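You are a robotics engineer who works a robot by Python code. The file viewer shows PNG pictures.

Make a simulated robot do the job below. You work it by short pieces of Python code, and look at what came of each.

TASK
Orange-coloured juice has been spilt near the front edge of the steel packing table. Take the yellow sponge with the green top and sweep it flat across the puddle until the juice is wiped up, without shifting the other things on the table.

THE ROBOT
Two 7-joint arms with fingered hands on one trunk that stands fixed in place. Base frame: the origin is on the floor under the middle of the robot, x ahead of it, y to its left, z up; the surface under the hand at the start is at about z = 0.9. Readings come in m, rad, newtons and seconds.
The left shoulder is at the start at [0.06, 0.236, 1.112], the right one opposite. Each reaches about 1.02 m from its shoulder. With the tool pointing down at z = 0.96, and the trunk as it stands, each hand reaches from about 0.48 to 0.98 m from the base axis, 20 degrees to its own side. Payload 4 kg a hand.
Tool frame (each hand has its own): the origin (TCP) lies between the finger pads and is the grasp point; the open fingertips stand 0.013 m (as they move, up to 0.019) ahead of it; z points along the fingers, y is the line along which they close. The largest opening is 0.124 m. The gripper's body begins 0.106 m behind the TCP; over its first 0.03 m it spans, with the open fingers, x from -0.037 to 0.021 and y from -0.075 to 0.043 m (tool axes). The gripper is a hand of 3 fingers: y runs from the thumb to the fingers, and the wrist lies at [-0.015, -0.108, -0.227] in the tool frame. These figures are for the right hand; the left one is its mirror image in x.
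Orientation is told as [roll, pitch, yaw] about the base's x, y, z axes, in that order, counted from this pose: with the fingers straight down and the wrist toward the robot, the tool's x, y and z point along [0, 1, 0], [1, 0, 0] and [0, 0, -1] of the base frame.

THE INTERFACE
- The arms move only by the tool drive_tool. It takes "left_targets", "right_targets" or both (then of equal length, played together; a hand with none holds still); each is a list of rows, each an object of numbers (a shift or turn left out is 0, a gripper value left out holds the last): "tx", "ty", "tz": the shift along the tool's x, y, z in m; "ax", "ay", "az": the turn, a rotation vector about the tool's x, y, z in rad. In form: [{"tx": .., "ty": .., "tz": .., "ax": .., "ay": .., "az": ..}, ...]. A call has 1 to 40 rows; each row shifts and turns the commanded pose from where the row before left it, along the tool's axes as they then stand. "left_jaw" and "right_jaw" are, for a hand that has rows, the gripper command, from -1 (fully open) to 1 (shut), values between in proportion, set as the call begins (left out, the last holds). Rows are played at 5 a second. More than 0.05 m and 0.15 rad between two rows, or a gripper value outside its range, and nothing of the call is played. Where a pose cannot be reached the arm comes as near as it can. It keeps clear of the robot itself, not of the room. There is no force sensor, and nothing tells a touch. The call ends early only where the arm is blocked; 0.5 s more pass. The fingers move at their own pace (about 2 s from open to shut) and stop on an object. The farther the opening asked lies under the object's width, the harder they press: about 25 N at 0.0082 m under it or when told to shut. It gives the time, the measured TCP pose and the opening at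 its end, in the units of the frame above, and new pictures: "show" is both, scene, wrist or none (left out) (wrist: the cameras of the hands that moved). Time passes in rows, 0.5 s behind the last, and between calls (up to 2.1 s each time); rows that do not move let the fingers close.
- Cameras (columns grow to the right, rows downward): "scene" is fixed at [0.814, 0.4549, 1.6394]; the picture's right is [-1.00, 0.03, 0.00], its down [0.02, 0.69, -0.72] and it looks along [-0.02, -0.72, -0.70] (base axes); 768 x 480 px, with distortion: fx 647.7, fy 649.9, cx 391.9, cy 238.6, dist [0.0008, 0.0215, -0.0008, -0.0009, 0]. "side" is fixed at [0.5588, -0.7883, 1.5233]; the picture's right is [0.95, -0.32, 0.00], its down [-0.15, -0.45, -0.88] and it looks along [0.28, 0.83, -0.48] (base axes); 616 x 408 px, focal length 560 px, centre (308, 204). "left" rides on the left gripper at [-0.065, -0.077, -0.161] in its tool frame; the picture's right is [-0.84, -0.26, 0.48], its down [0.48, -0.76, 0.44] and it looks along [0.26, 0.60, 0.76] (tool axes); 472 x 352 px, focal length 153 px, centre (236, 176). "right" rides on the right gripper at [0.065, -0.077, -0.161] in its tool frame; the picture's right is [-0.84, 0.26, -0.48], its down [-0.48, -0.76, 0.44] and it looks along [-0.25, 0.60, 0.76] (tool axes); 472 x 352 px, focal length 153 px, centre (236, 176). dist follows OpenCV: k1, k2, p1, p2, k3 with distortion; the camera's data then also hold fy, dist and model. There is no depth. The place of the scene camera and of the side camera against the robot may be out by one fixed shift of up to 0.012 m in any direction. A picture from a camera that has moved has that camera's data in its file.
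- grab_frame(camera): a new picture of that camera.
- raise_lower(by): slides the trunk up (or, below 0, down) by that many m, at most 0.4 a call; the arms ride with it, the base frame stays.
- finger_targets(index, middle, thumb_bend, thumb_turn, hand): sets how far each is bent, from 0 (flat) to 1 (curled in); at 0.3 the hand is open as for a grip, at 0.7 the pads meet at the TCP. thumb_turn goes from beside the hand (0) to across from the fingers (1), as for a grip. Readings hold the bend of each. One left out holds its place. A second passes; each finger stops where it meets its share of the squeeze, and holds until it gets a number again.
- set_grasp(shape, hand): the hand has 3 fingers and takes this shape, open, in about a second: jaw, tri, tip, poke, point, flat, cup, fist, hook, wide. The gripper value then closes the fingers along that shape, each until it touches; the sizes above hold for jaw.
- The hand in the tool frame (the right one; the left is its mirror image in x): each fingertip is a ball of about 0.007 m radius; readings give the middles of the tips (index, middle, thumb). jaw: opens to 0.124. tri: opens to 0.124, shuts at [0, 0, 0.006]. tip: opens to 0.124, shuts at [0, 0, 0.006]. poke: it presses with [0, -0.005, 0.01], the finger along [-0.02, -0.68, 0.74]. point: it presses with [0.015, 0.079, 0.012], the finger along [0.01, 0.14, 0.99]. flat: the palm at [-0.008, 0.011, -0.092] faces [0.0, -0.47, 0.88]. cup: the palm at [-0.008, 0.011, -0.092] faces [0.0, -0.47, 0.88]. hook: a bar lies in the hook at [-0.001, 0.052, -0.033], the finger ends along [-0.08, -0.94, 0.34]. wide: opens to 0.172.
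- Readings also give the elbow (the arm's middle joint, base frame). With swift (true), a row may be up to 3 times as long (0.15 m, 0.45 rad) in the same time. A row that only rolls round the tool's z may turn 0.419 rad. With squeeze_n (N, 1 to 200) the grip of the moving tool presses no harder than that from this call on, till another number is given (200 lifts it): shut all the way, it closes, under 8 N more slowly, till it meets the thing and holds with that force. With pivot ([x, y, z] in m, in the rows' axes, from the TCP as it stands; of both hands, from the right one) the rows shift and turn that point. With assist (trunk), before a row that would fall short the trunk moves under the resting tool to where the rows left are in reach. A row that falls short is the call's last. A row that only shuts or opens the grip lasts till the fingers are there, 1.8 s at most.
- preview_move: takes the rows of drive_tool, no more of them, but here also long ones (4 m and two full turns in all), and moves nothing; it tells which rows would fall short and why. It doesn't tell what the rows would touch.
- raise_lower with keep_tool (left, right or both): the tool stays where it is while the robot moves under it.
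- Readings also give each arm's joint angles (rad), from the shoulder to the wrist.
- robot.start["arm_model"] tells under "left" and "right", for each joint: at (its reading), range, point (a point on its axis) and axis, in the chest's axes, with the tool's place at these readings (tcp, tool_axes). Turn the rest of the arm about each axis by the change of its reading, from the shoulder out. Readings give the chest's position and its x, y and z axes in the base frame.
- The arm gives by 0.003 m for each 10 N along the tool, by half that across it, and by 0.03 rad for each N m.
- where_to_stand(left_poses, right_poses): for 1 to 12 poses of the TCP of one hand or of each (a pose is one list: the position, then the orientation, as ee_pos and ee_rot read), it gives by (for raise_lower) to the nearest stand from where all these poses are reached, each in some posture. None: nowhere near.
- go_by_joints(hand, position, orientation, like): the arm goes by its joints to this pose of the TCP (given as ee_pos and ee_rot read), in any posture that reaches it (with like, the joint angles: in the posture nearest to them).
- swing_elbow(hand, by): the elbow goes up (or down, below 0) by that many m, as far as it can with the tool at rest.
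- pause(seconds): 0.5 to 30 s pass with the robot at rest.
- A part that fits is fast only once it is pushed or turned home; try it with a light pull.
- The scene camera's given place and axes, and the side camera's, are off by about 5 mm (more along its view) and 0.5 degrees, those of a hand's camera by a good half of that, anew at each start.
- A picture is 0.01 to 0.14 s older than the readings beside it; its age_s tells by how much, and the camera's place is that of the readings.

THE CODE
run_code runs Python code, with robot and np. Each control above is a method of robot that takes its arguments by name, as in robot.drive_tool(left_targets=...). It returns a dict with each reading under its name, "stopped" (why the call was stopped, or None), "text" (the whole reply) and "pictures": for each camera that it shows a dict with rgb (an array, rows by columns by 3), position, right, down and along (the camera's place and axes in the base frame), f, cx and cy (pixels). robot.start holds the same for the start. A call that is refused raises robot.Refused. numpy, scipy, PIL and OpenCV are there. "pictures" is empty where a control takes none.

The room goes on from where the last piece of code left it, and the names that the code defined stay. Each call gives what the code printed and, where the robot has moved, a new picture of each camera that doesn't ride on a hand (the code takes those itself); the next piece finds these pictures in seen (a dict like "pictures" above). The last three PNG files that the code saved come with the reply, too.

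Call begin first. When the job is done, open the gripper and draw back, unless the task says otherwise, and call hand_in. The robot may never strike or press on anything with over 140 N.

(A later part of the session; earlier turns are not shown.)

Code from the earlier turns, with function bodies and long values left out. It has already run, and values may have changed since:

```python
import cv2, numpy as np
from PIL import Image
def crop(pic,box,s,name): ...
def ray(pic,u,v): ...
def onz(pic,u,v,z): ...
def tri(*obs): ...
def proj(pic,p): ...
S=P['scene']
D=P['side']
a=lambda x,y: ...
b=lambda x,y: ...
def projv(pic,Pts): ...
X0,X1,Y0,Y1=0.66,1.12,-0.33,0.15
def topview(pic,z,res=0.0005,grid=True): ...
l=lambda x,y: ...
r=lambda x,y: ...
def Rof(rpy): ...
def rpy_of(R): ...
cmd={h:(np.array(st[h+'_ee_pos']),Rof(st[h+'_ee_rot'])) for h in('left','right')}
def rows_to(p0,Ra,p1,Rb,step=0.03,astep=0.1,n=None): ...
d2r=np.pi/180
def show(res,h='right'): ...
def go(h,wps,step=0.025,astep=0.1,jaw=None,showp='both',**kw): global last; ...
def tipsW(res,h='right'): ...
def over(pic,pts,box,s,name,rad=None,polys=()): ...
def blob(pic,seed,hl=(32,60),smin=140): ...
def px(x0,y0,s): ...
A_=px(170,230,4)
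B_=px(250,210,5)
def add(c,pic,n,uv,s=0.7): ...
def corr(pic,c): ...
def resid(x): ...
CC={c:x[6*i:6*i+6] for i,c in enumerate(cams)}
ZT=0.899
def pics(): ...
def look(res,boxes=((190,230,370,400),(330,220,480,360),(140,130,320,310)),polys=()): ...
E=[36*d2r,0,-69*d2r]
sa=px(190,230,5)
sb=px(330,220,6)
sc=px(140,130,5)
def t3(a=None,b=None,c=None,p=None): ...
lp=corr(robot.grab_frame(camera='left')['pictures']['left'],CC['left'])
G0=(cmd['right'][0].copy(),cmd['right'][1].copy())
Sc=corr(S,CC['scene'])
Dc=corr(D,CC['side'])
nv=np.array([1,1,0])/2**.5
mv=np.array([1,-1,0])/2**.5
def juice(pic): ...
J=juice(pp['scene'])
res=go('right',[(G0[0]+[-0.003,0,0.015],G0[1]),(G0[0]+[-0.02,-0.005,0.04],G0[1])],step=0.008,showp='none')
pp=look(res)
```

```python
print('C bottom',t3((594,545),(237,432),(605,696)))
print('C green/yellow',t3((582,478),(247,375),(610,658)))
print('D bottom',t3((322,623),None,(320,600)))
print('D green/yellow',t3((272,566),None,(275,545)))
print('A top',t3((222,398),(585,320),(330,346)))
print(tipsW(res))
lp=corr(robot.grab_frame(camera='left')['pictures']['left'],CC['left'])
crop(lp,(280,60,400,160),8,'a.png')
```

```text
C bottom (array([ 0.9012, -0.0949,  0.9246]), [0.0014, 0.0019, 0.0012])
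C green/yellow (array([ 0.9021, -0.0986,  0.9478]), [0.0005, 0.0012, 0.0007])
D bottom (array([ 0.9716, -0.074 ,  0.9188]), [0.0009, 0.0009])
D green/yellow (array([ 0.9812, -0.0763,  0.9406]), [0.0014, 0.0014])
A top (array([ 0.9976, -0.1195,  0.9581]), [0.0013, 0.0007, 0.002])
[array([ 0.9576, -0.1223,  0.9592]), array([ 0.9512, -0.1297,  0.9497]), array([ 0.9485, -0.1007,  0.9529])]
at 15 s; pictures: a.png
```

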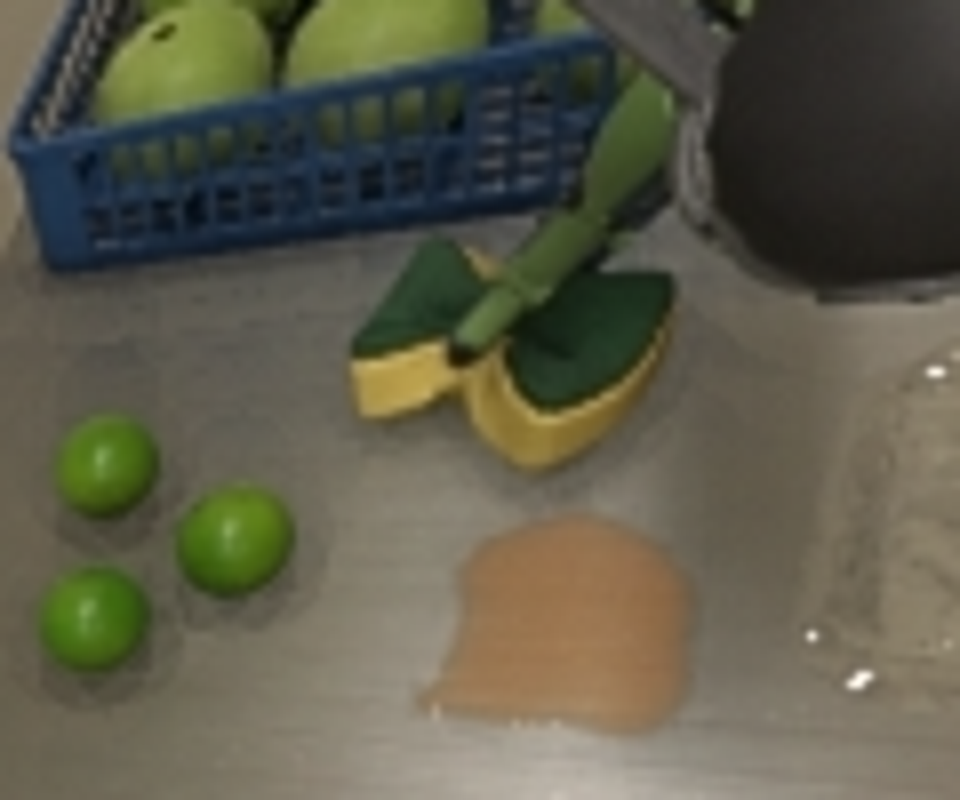

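```python
def NM(n,m,z): return n*nv+m*mv+np.array([0,0,z])
E2=[36*d2r,0,-45*d2r]
res=go('right',[(NM(0.562,0.770,0.959),E2)],step=0.01,astep=0.06,showp='none')
res=go('right',[(NM(0.562,0.770,0.937),E2)],step=0.006,showp='none')
pp=look(res)
```

```text
t 17.2 pos [0.9412, -0.148, 0.9607] rot deg [ 36.2   0.3 -45.1] gap 0.0146 stopped None
  bend [0.73, 0.71, 0.57, 1.0] tips [[0.0033, -0.0045, 0.003], [-0.0092, 0.0001, 0.0057], [-0.0004, -0.0264, 0.0078]]
  q [-0.096, 1.051, -0.005, 1.07, -1.281, 0.403, 2.005] elbow [0.422, -0.2591, 1.2771] chest [0.0023, 0.0015, 1.1128]
  err mm [-0.7 -0.9  1.7] rot err deg [ 0.31  0.09 -0.15]
t 18.9 pos [0.9418, -0.148, 0.9395] rot deg [ 36.2   0.3 -45.1] gap 0.0146 stopped None
  bend [0.73, 0.71, 0.57, 1.0] tips [[0.0033, -0.0045, 0.003], [-0.0092, 0.0001, 0.0057], [-0.0004, -0.0264, 0.0078]]
  q [-0.101, 1.08, -0.04, 1.066, -1.304, 0.37, 2.054] elbow [0.4262, -0.2538, 1.2673] chest [0.0022, 0.0015, 1.1128]
  err mm [-0.1 -0.9  2.5] rot err deg [ 0.35  0.13 -0.15]
at 19 s; pictures: scene, side, a.png, b.png, c.png
```

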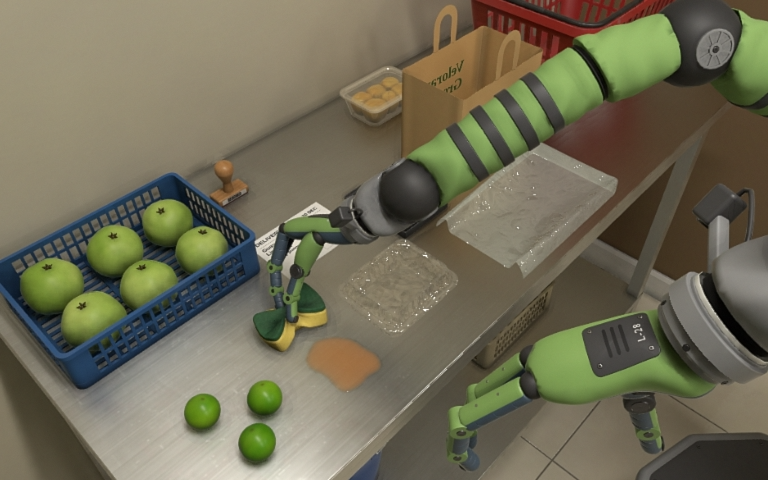

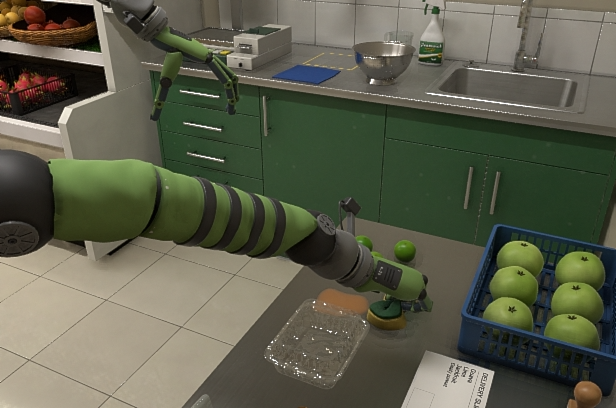

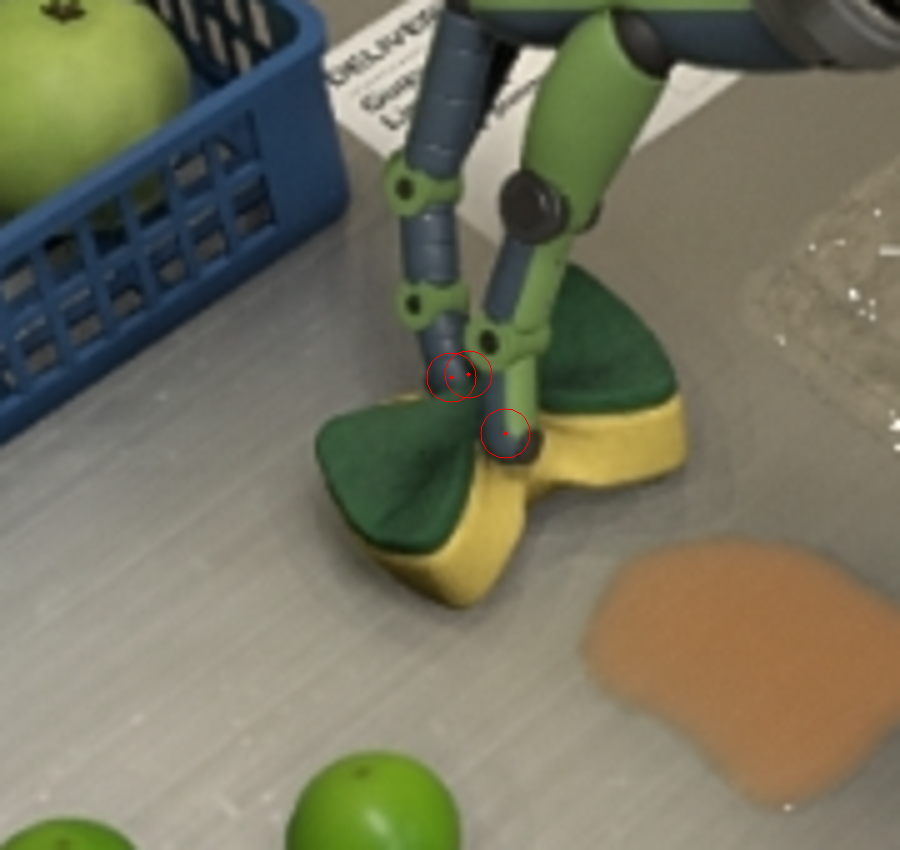

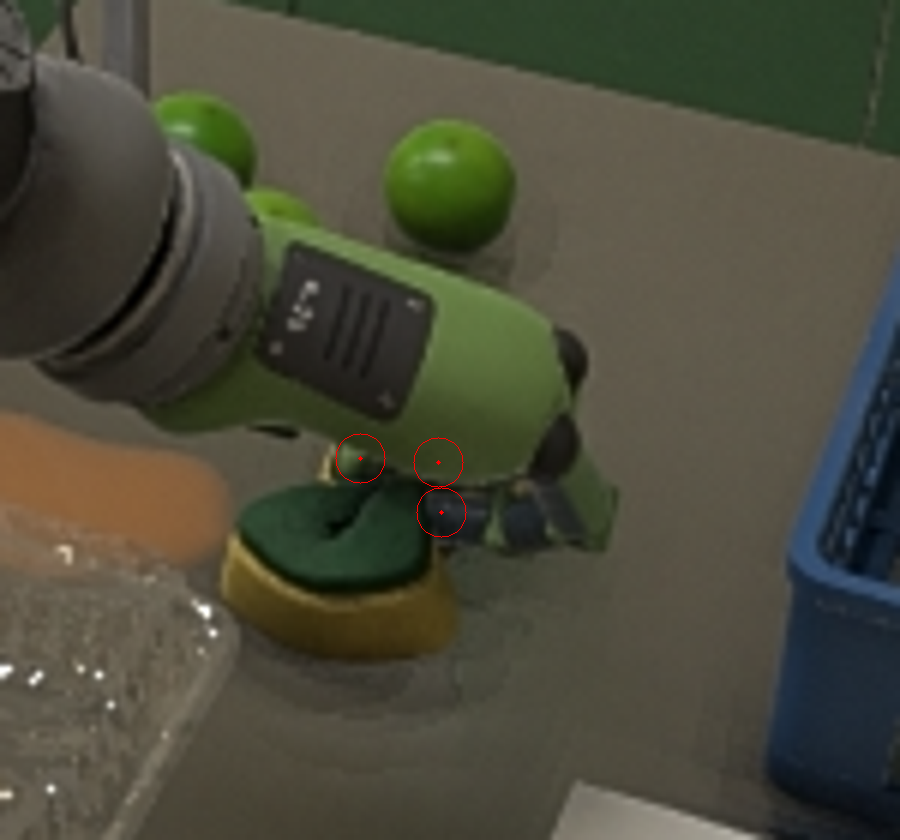

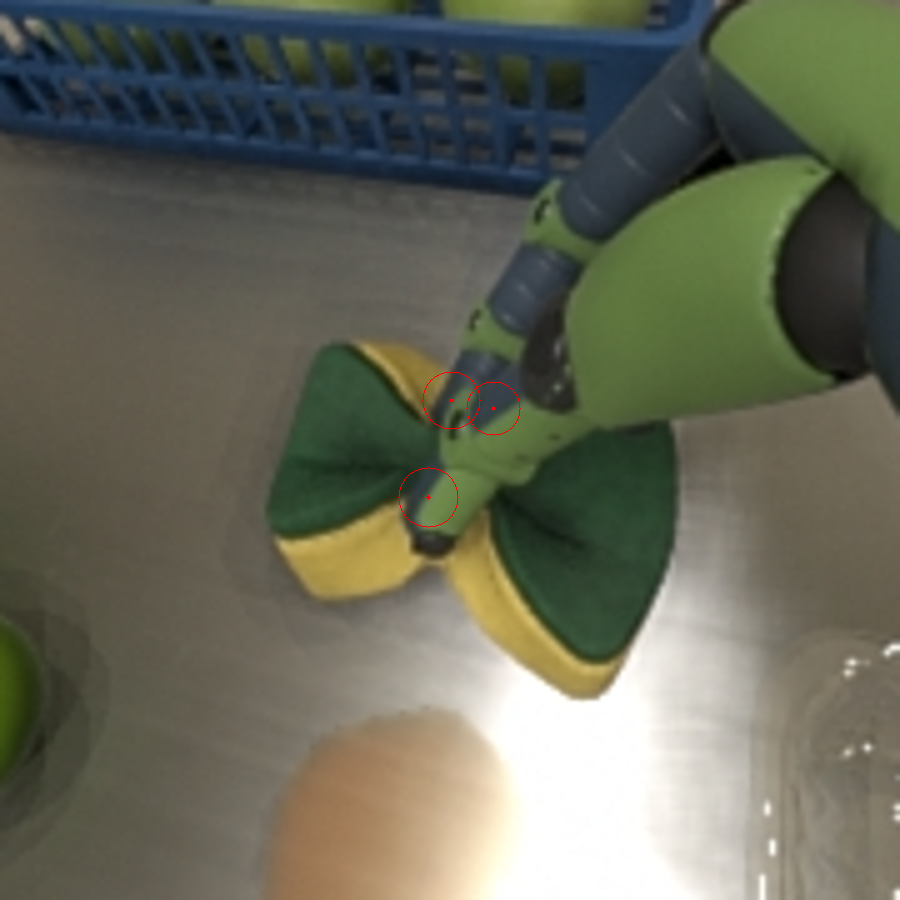

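```python
res=go('right',[(NM(0.562,0.770,0.934),E2)],step=0.006,showp='none')
for j in (0.45,0.1,-0.38):
    res=robot.drive_tool(right_targets=[{}]*3,right_jaw=j);show(res)
pp=look(res)
```

```text
t 19.5 pos [0.9405, -0.1492, 0.9368] rot deg [ 36.2   0.3 -45.1] gap 0.0146 stopped None
  bend [0.73, 0.71, 0.57, 1.0] tips [[0.0033, -0.0045, 0.003], [-0.0092, 0.0001, 0.0057], [-0.0004, -0.0264, 0.0078]]
  q [-0.101, 1.086, -0.044, 1.065, -1.306, 0.367, 2.059] elbow [0.4262, -0.2532, 1.2649] chest [0.002, 0.0015, 1.1129]
  err mm [-1.4 -2.1  2.8] rot err deg [ 0.39  0.09 -0.09]
t 21.8 pos [0.9427, -0.1475, 0.9362] rot deg [ 36.    0.2 -45.1] gap 0.03 stopped None
  bend [0.63, 0.59, 0.59, 1.0] tips [[0.0081, 0.0177, 0.0057], [-0.0097, 0.0224, 0.0059], [0.0, -0.026, 0.0084]]
  q [-0.103, 1.089, -0.047, 1.063, -1.307, 0.365, 2.063] elbow [0.4312, -0.2493, 1.2649] chest [0.0023, 0.0015, 1.1128]
t 23.7 pos [0.9428, -0.1474, 0.9363] rot deg [ 36.    0.3 -45.1] gap 0.0452 stopped None
  bend [0.56, 0.54, 0.57, 1.0] tips [[0.0066, 0.0285, 0.0042], [-0.0088, 0.032, 0.0046], [0.0002, -0.0286, 0.0087]]
  q [-0.103, 1.087, -0.047, 1.063, -1.307, 0.365, 2.065] elbow [0.4312, -0.2493, 1.2649] chest [0.0023, 0.0015, 1.1128]
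t 25.2 pos [0.9427, -0.1474, 0.9362] rot deg [ 36.    0.2 -45.1] gap 0.0862 stopped None
  bend [0.42, 0.43, 0.43, 0.99] tips [[0.0081, 0.0501, 0.0057], [-0.0091, 0.0498, 0.0052], [0.0002, -0.0519, 0.004]]
  q [-0.103, 1.089, -0.047, 1.063, -1.307, 0.365, 2.065] elbow [0.4312, -0.2493, 1.2649] chest [0.0023, 0.0015, 1.1128]
at 25 s; pictures: scene, side, a.png, b.png, c.png
```

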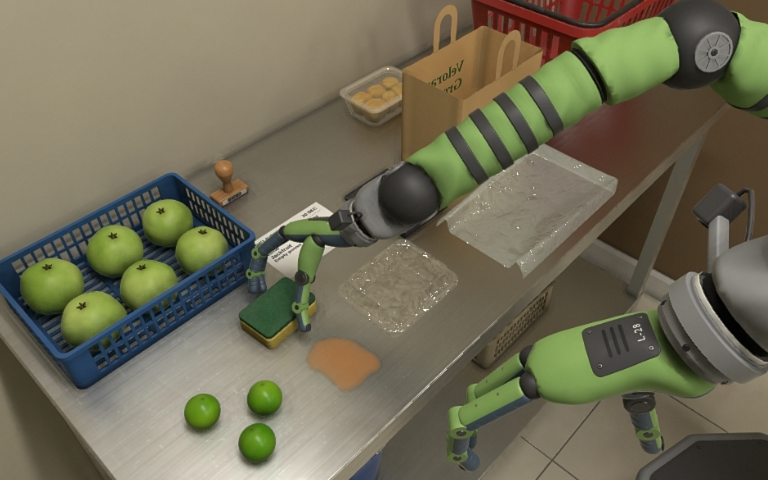

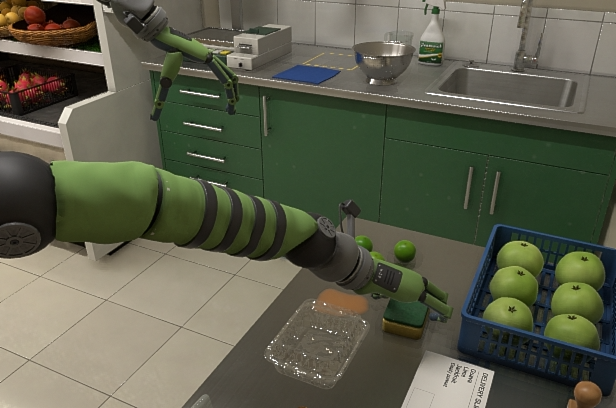

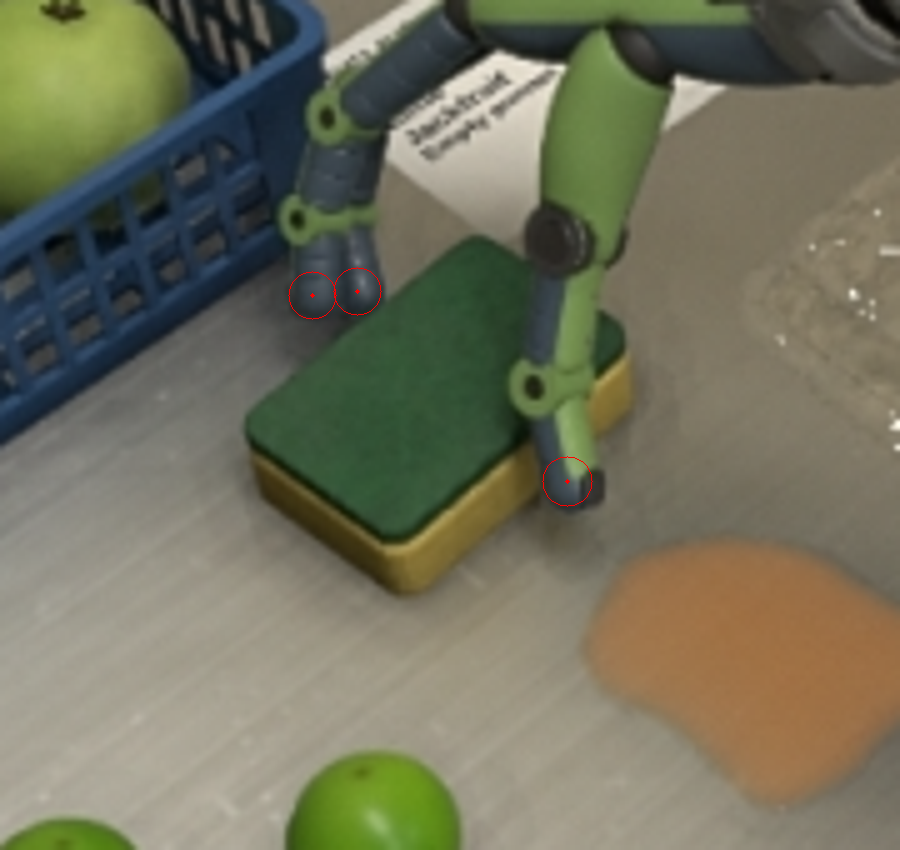

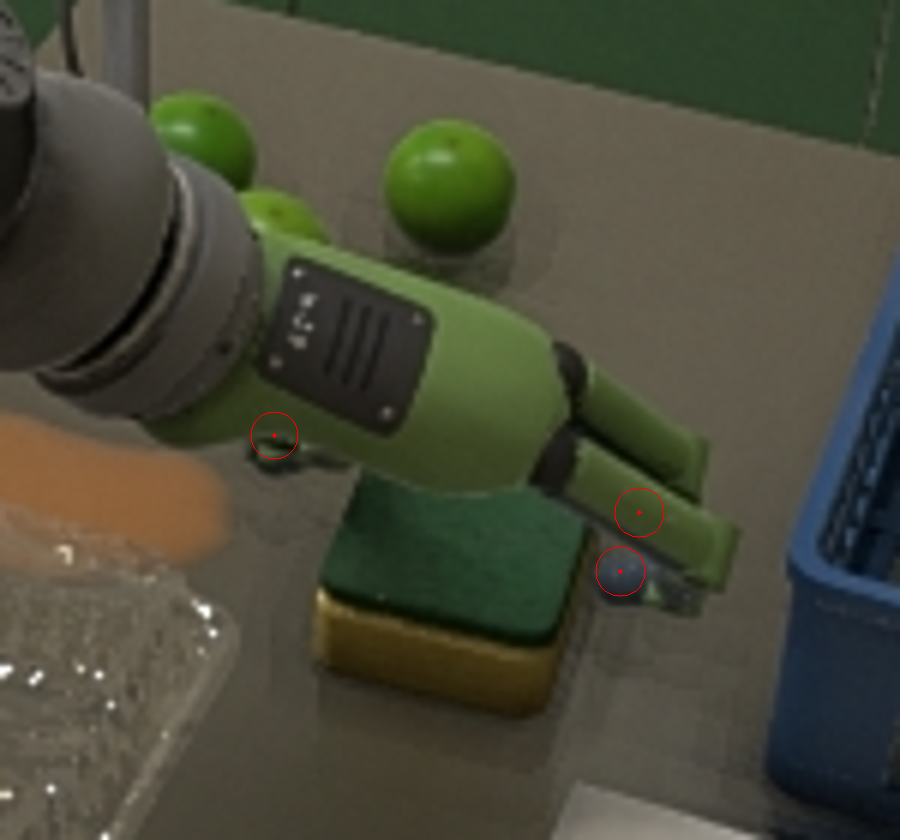

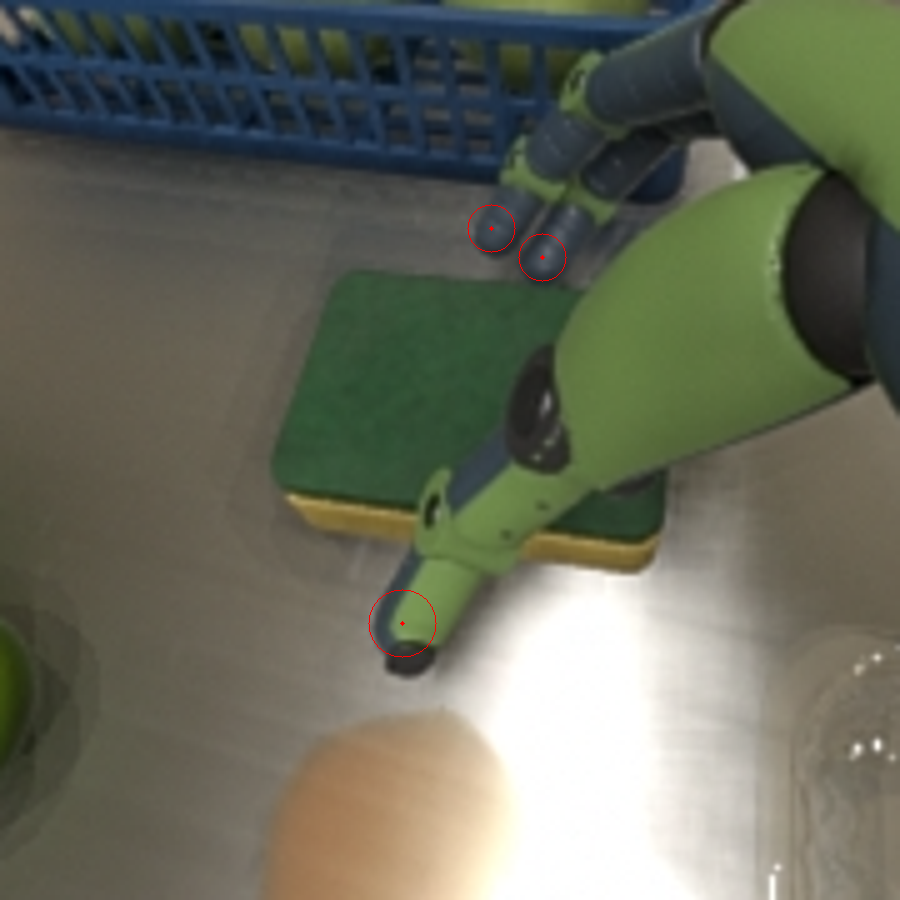

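```python
cs=[onz(pp['scene'],*sa(*c),0.9275) for c in ((238,424),(478,226),(635,328),(392,538))]
def pose_from(cs):
    A,B,C,Dd=cs;cen=np.mean(cs,0);u=(A-B+Dd-C)/2;v=(C-B+Dd-A)/2
    print('cen',cen,'n,m',cen@nv,cen@mv,'len',np.linalg.norm(u),np.arctan2(u[1],u[0])/d2r,'wid',np.linalg.norm(v),np.arctan2(v[1],v[0])/d2r-90);return cen
cen=pose_from(cs)
print(t3((238,424),None,(338,268)),t3((392,538),None,(268,484)),t3((635,328),(312,590),(662,540)))
for tilt in (10,15,20,25):
    e=[tilt*d2r,0,-41*d2r]
    pts=[np.array([cen[0],cen[1],0.94]),np.array([cen[0],cen[1],0.913]),NM(0.557,0.6,0.913)]
    p0,Ra=cmd['right'];rows=[]
    for p in pts:
        rows+=rows_to(p0,Ra,p,Rof(e));p0,Ra=p,Rof(e)
    print(tilt,robot.preview_move(right_targets=rows)['text'])
```

```text
cen [ 0.9479 -0.1523  0.9275] n,m 0.5625699607289218 0.7779381863639394 len 0.09505132038829886 49.97806378614051 wid 0.06314943357766556 49.390929511069515
(array([ 1.0014, -0.1339,  0.9309]), [0.0003, 0.0003]) (array([ 0.9541, -0.0944,  0.9284]), [0.0005, 0.0005]) (array([ 0.8933, -0.166 ,  0.9277]), [0.0015, 0.0011, 0.0018])
10 every row is in reach
right fingertips at the last pose, as now bent (base frame): [[0.861, -0.058, 0.911], [0.85, -0.071, 0.908], [0.78, 0.002, 0.911]]
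15 every row is in reach
right fingertips at the last pose, as now bent (base frame): [[0.862, -0.058, 0.912], [0.851, -0.07, 0.907], [0.78, 0.003, 0.911]]
20 every row is in reach
right fingertips at the last pose, as now bent (base frame): [[0.862, -0.058, 0.913], [0.851, -0.07, 0.907], [0.781, 0.003, 0.911]]
25 every row is in reach
right fingertips at the last pose, as now bent (base frame): [[0.862, -0.058, 0.913], [0.852, -0.069, 0.906], [0.781, 0.003, 0.911]]
at 25 s; pictures: scene, side
```

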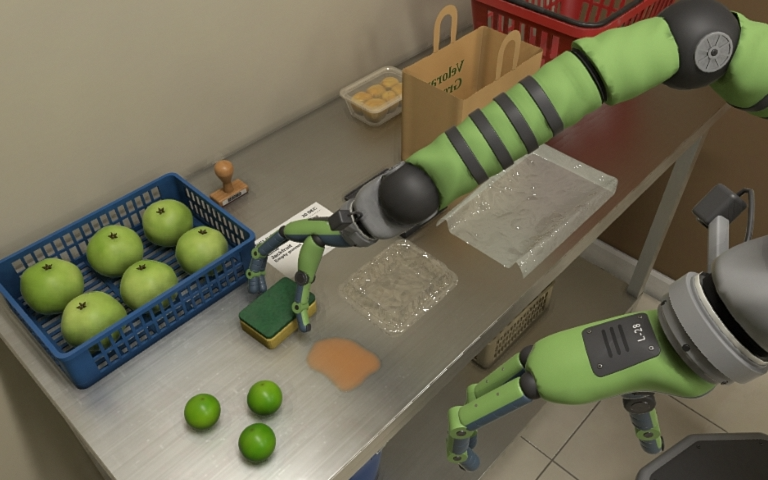

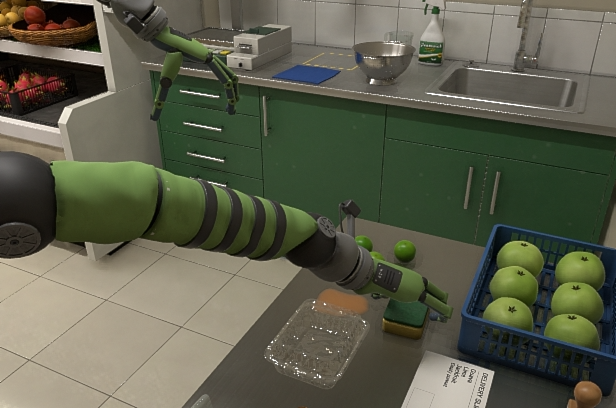

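```python
E3=[12*d2r,0,-40.5*d2r]
res=go('right',[(NM(0.562,0.770,0.945),E2),(NM(0.561,0.773,0.945),E3)],step=0.01,astep=0.07,jaw=-0.35,showp='none')
res=go('right',[(NM(0.561,0.775,0.917),E3)],step=0.008,showp='none')
print(tipsW(res))
pp=look(res)
```

```text
t 28.1 pos [0.9439, -0.1528, 0.9459] rot deg [ 11.9   0.1 -40.7] gap 0.0824 stopped None
  bend [0.43, 0.43, 0.44, 0.99] tips [[0.0078, 0.0497, 0.005], [-0.0093, 0.0491, 0.0048], [0.0001, -0.0492, 0.0044]]
  q [-0.117, 1.347, 0.197, 0.428, -1.049, 0.965, 1.223] elbow [0.4549, -0.2021, 1.1776] chest [0.0024, 0.0017, 1.1128]
  err mm [ 0.6 -2.9  0.9] rot err deg [-0.07  0.13 -0.24]
t 29.6 pos [0.9437, -0.1524, 0.9202] rot deg [ 11.9   0.1 -40.7] gap 0.0835 stopped None
  bend [0.43, 0.43, 0.43, 0.99] tips [[0.0078, 0.0497, 0.005], [-0.0093, 0.0491, 0.0048], [0.0003, -0.0504, 0.0029]]
  q [-0.103, 1.365, 0.178, 0.457, -1.056, 0.923, 1.257] elbow [0.4526, -0.2081, 1.1688] chest [0.0024, 0.0017, 1.1128]
  err mm [-1.  -1.1  3.2] rot err deg [-0.07  0.13 -0.24]
[array([ 0.987 , -0.1783,  0.9169]), array([ 0.9756, -0.1906,  0.9135]), array([ 0.9061, -0.1188,  0.9175])]
at 30 s; pictures: scene, side, a.png, b.png, c.png
```

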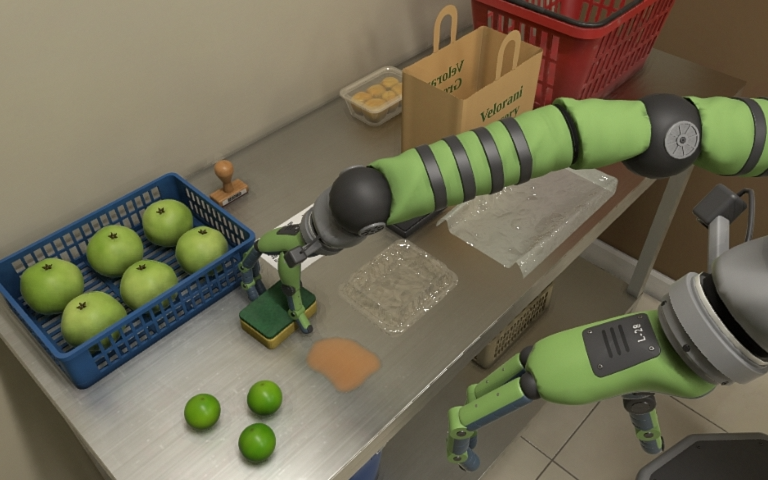

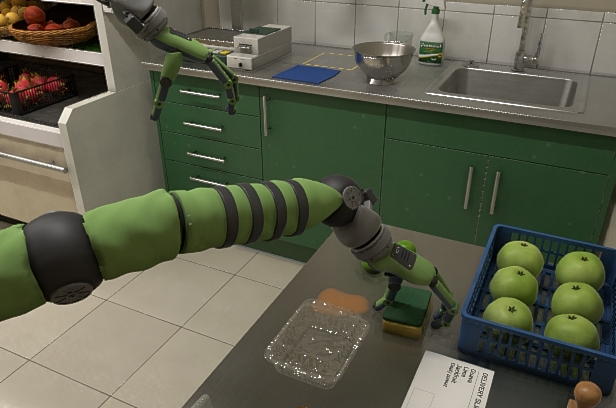

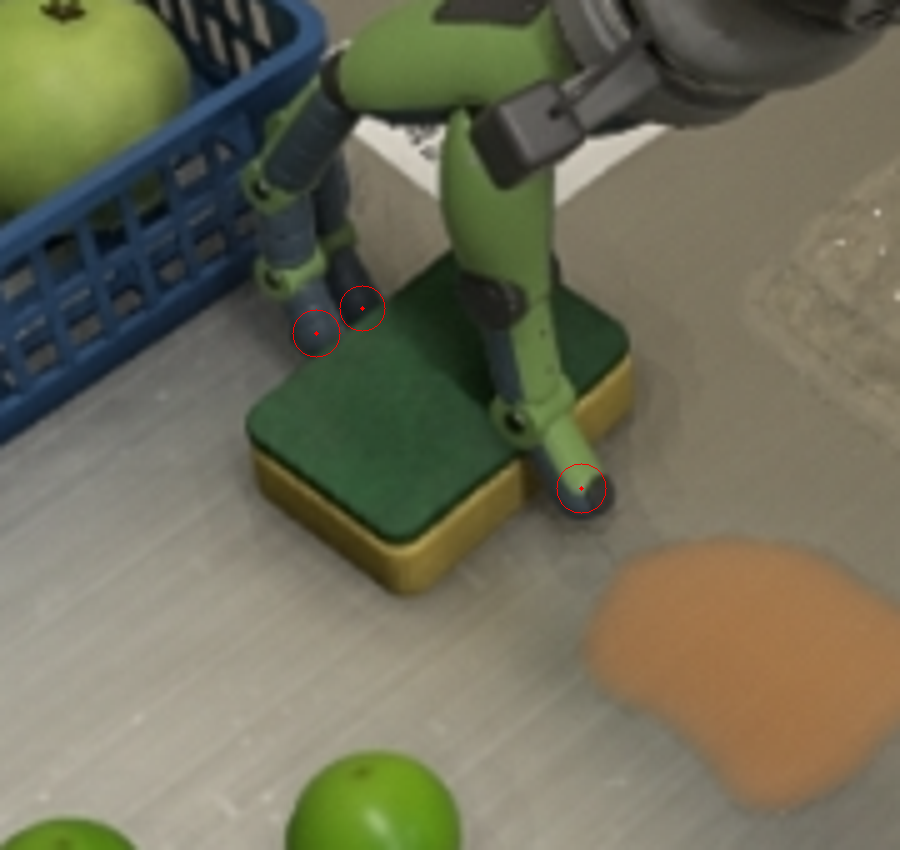

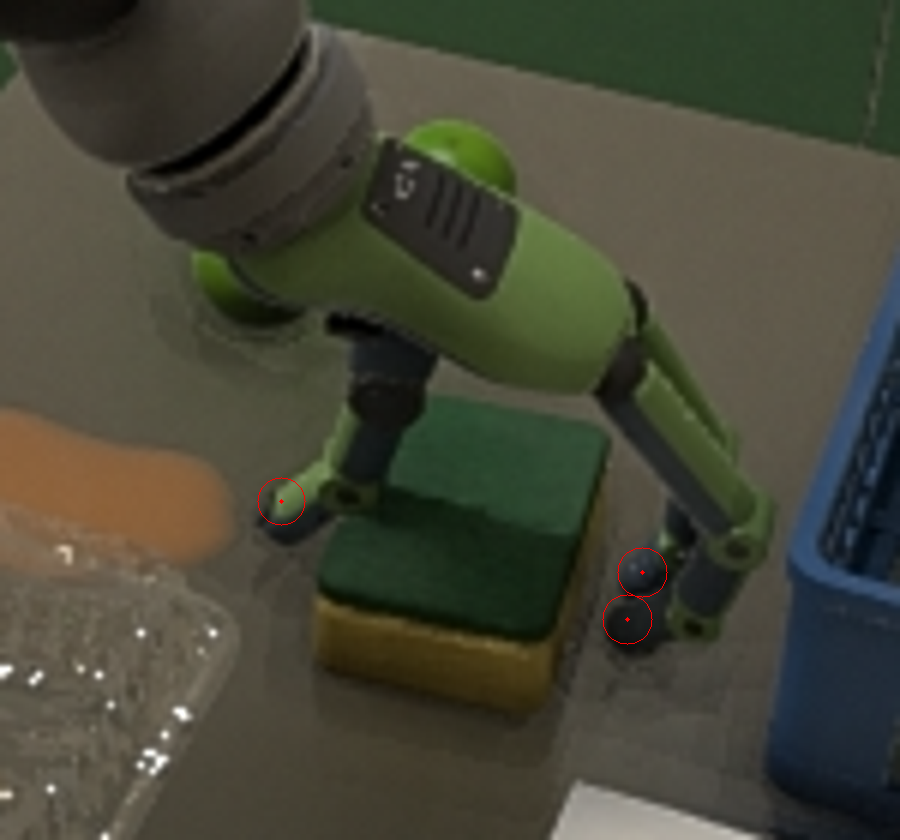

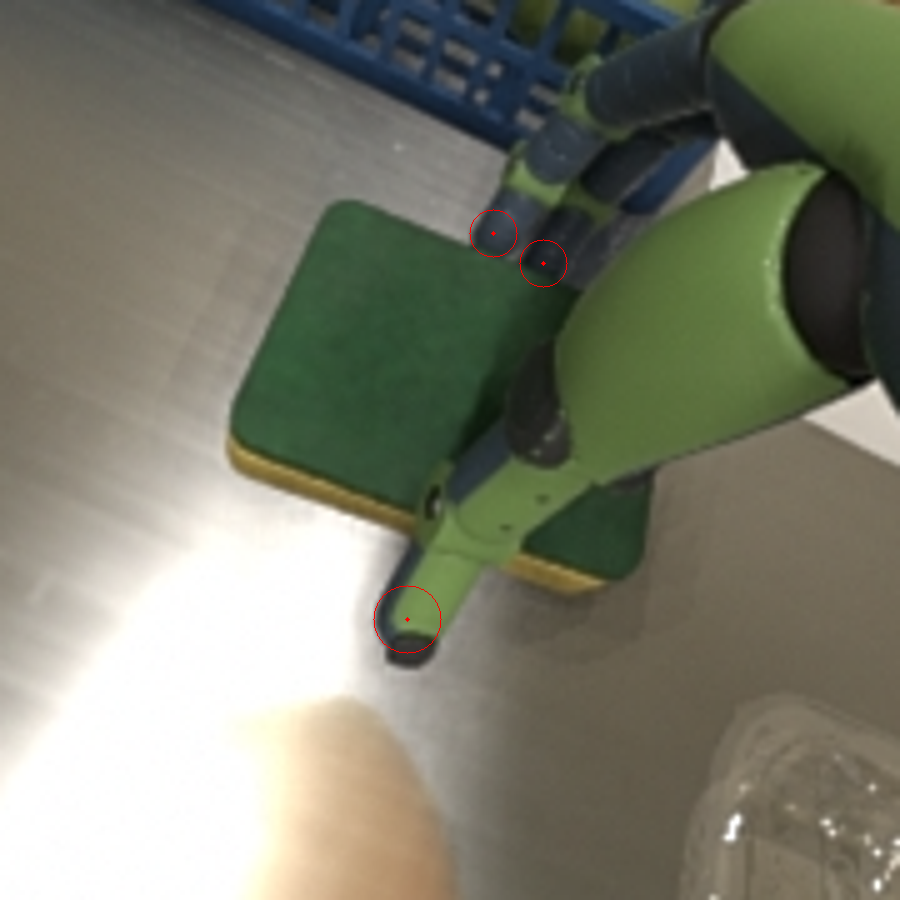

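```python
res=robot.drive_tool(right_targets=[{}]*10,right_jaw=0.2,squeeze_n=12);show(res)
res=robot.pause(seconds=1.5);show(res);print(tipsW(res))
pp=look(res)
```

```text
t 32.5 pos [0.9438, -0.1521, 0.9199] rot deg [ 11.9   0.1 -40.7] gap 0.0494 stopped None
  bend [0.54, 0.54, 0.53, 1.0] tips [[0.0084, 0.0311, 0.0051], [-0.0083, 0.0307, 0.0057], [0.0002, -0.0339, 0.0072]]
  q [-0.103, 1.367, 0.178, 0.456, -1.056, 0.923, 1.257] elbow [0.4512, -0.206, 1.1693] chest [0.0023, 0.0017, 1.1128]
t 34.0 pos [0.9438, -0.1521, 0.9199] rot deg [ 11.9   0.1 -40.7] gap 0.0494 stopped None
  bend [0.54, 0.54, 0.53, 1.0] tips [[0.0083, 0.0319, 0.0056], [-0.0083, 0.0307, 0.0057], [0.0002, -0.0339, 0.0072]]
  q [-0.103, 1.367, 0.178, 0.456, -1.056, 0.923, 1.257] elbow [0.4512, -0.206, 1.1693] chest [0.0023, 0.0017, 1.1128]
[array([ 0.974 , -0.1659,  0.9161]), array([ 0.9625, -0.1774,  0.9126]), array([ 0.9192, -0.1287,  0.9129])]
at 34 s; pictures: scene, side, a.png, b.png, c.png
```

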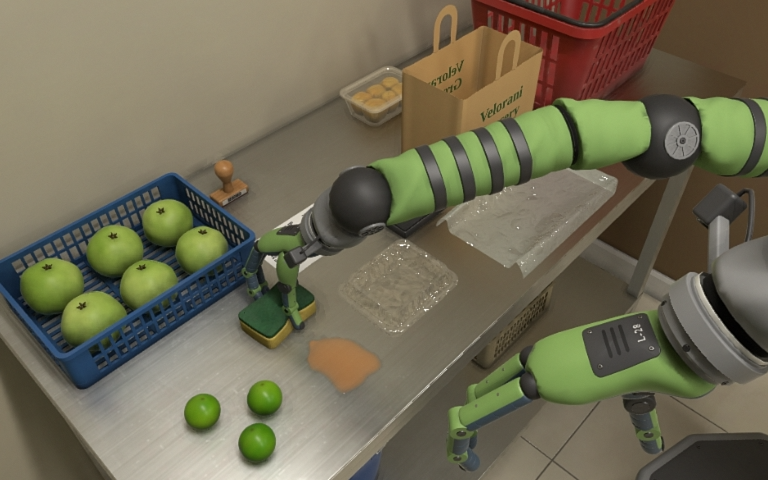

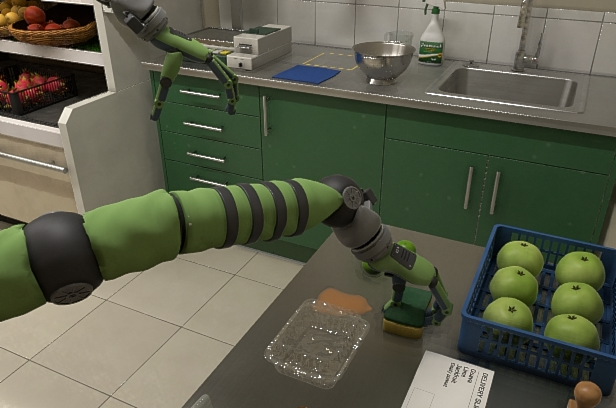

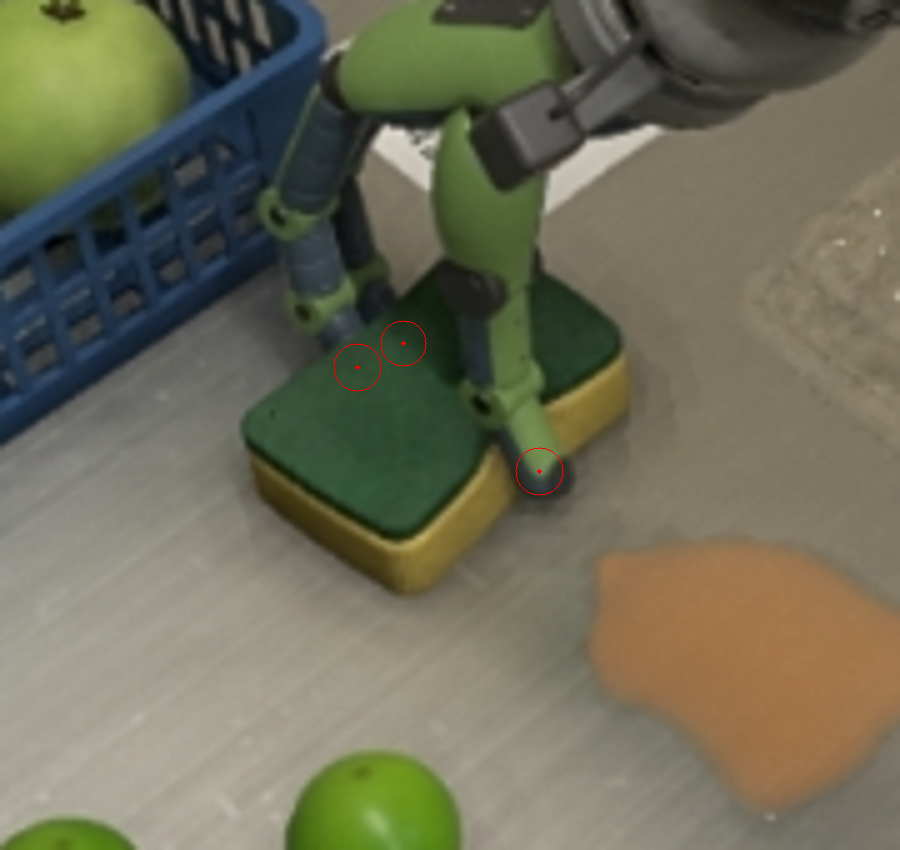

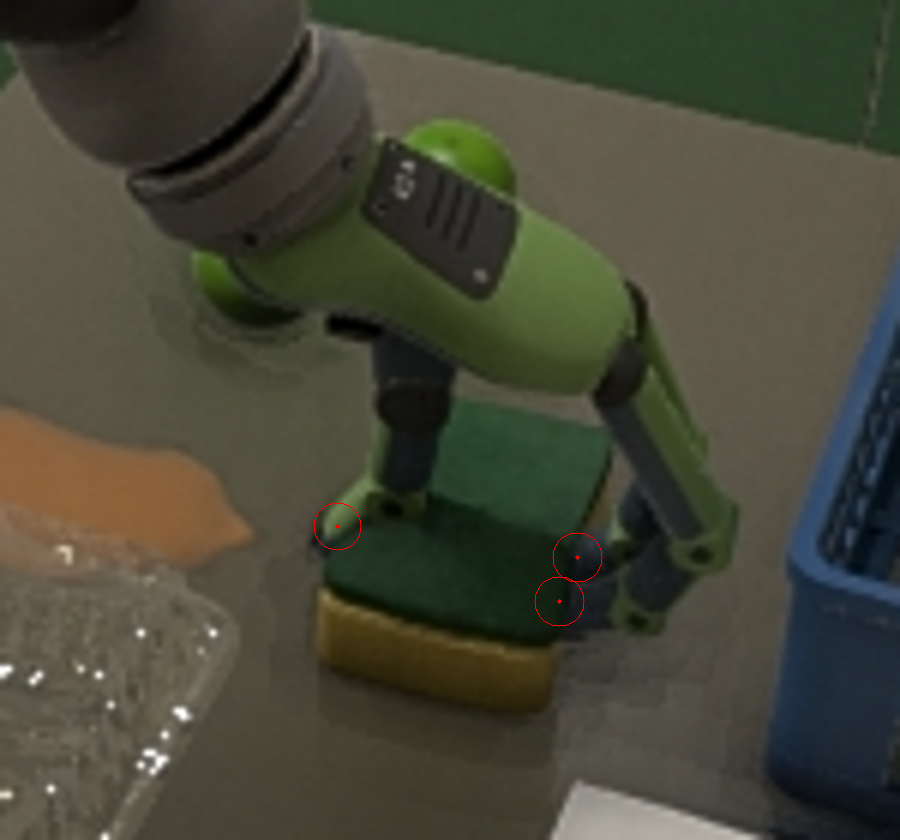

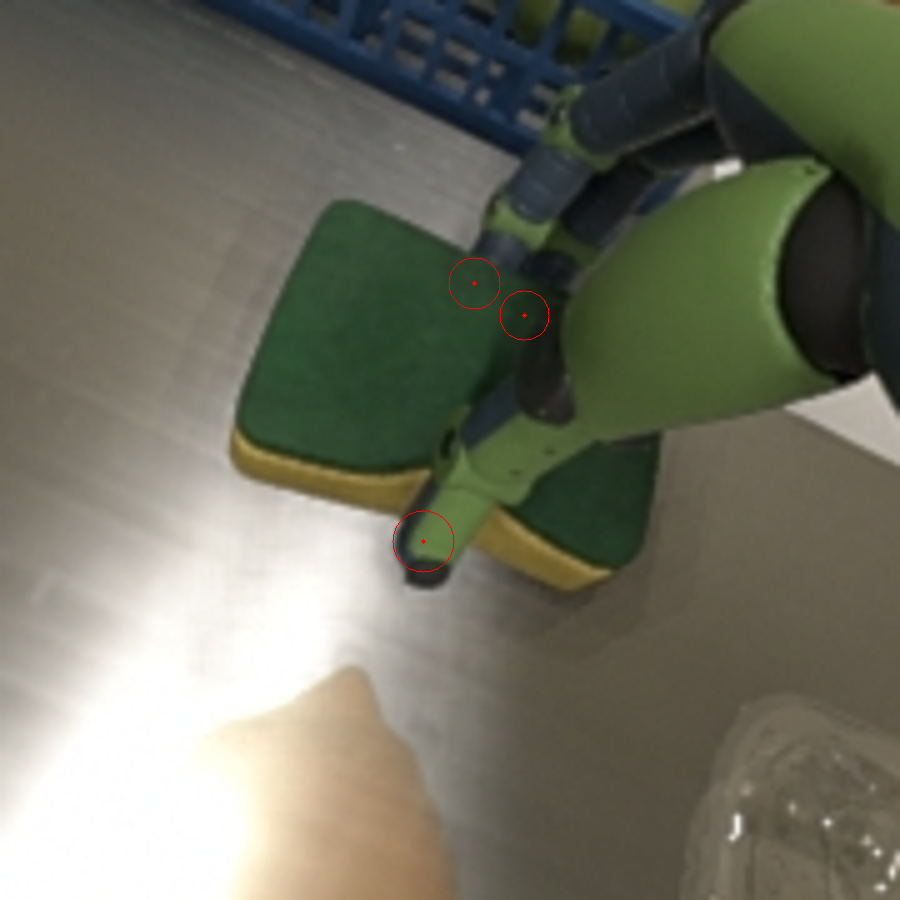

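```python
E4=[12*d2r,0,-45*d2r]
BX=((230,250,410,420),(300,230,450,370),(140,130,320,310))
res=go('right',[(NM(0.560,0.770,0.9155),E3),(NM(0.557,0.745,0.9155),E4),(NM(0.556,0.70,0.9155),E4)],step=0.004,astep=0.02,showp='none')
print(tipsW(res))
pp=look(res,BX)
```

```text
t 38.5 pos [0.8856, -0.1035, 0.9195] rot deg [ 11.9  -0.2 -45.1] gap 0.0493 stopped None
  bend [0.54, 0.54, 0.53, 1.0] tips [[0.0083, 0.0319, 0.0056], [-0.0083, 0.0307, 0.0057], [0.0002, -0.0339, 0.0072]]
  q [-0.194, 1.168, 0.082, 0.927, -1.18, 0.88, 1.682] elbow [0.4312, -0.2037, 1.2495] chest [0.003, 0.0003, 1.1116]
  err mm [-2.5 -1.7  4. ] rot err deg [-0.22 -0.1  -0.15]
[array([ 0.9147, -0.1196,  0.9159]), array([ 0.9023, -0.1302,  0.9123]), array([ 0.8629, -0.0783,  0.9124])]
at 39 s; pictures: scene, side, a.png, b.png, c.png
```

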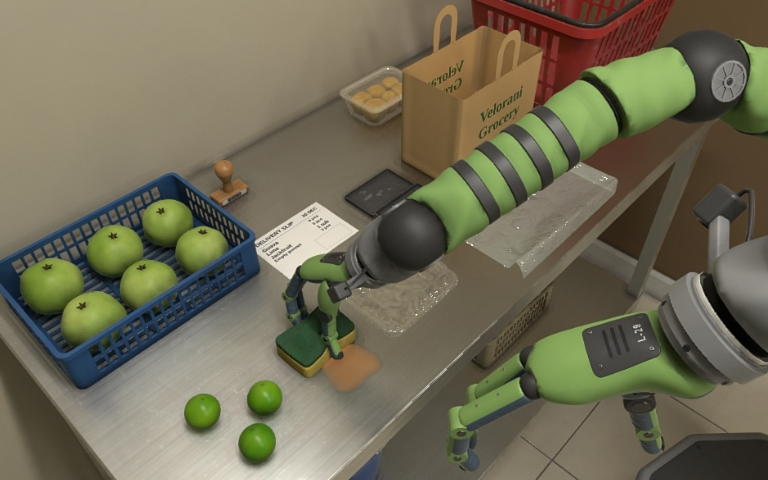

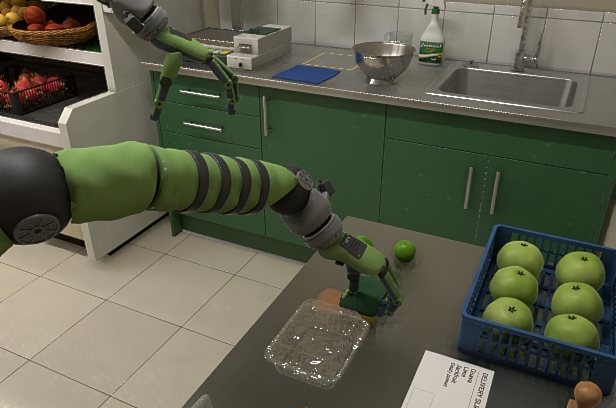

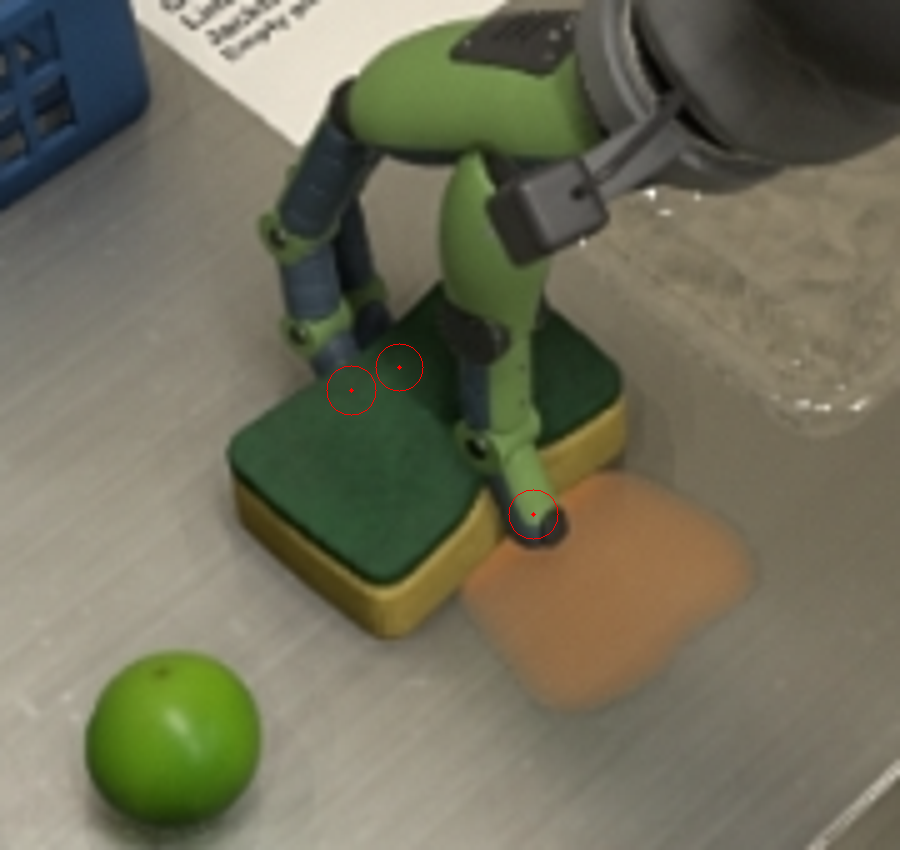

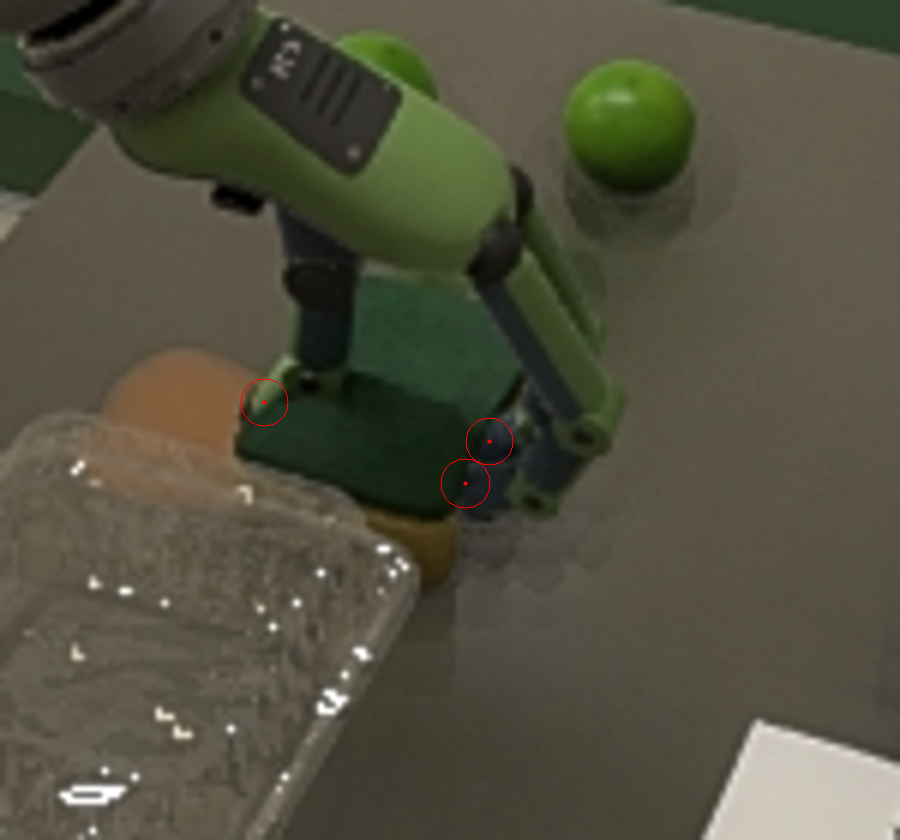

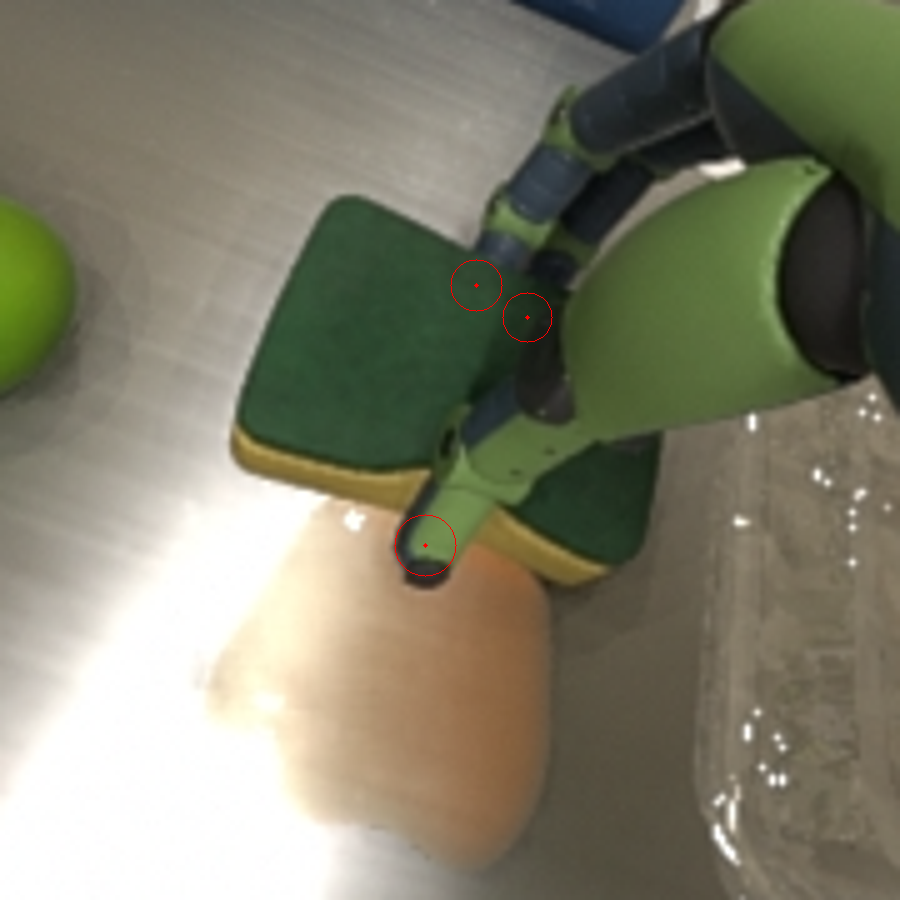

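```python
res=go('right',[(NM(0.557,0.62,0.915),E4)],step=0.003,showp='none')
print(tipsW(res))
BX=((250,260,430,430),(280,220,430,360),(140,130,320,310))
pp=look(res,BX)
```

```text
t 44.3 pos [0.8289, -0.0465, 0.9176] rot deg [ 11.9  -0.2 -45.1] gap 0.0493 stopped None
  bend [0.54, 0.54, 0.53, 1.0] tips [[0.0083, 0.0319, 0.0056], [-0.0083, 0.0307, 0.0057], [0.0002, -0.0339, 0.0072]]
  q [-0.312, 1.08, 0.024, 1.173, -1.223, 0.867, 1.908] elbow [0.4096, -0.1822, 1.2948] chest [0.0029, 0.0004, 1.1116]
  err mm [-3.4 -2.   2.6] rot err deg [-0.22 -0.1  -0.15]
[array([ 0.858 , -0.0626,  0.914 ]), array([ 0.8456, -0.0732,  0.9104]), array([ 0.8062, -0.0213,  0.9105])]
at 44 s; pictures: scene, side, a.png, b.png, c.png
```

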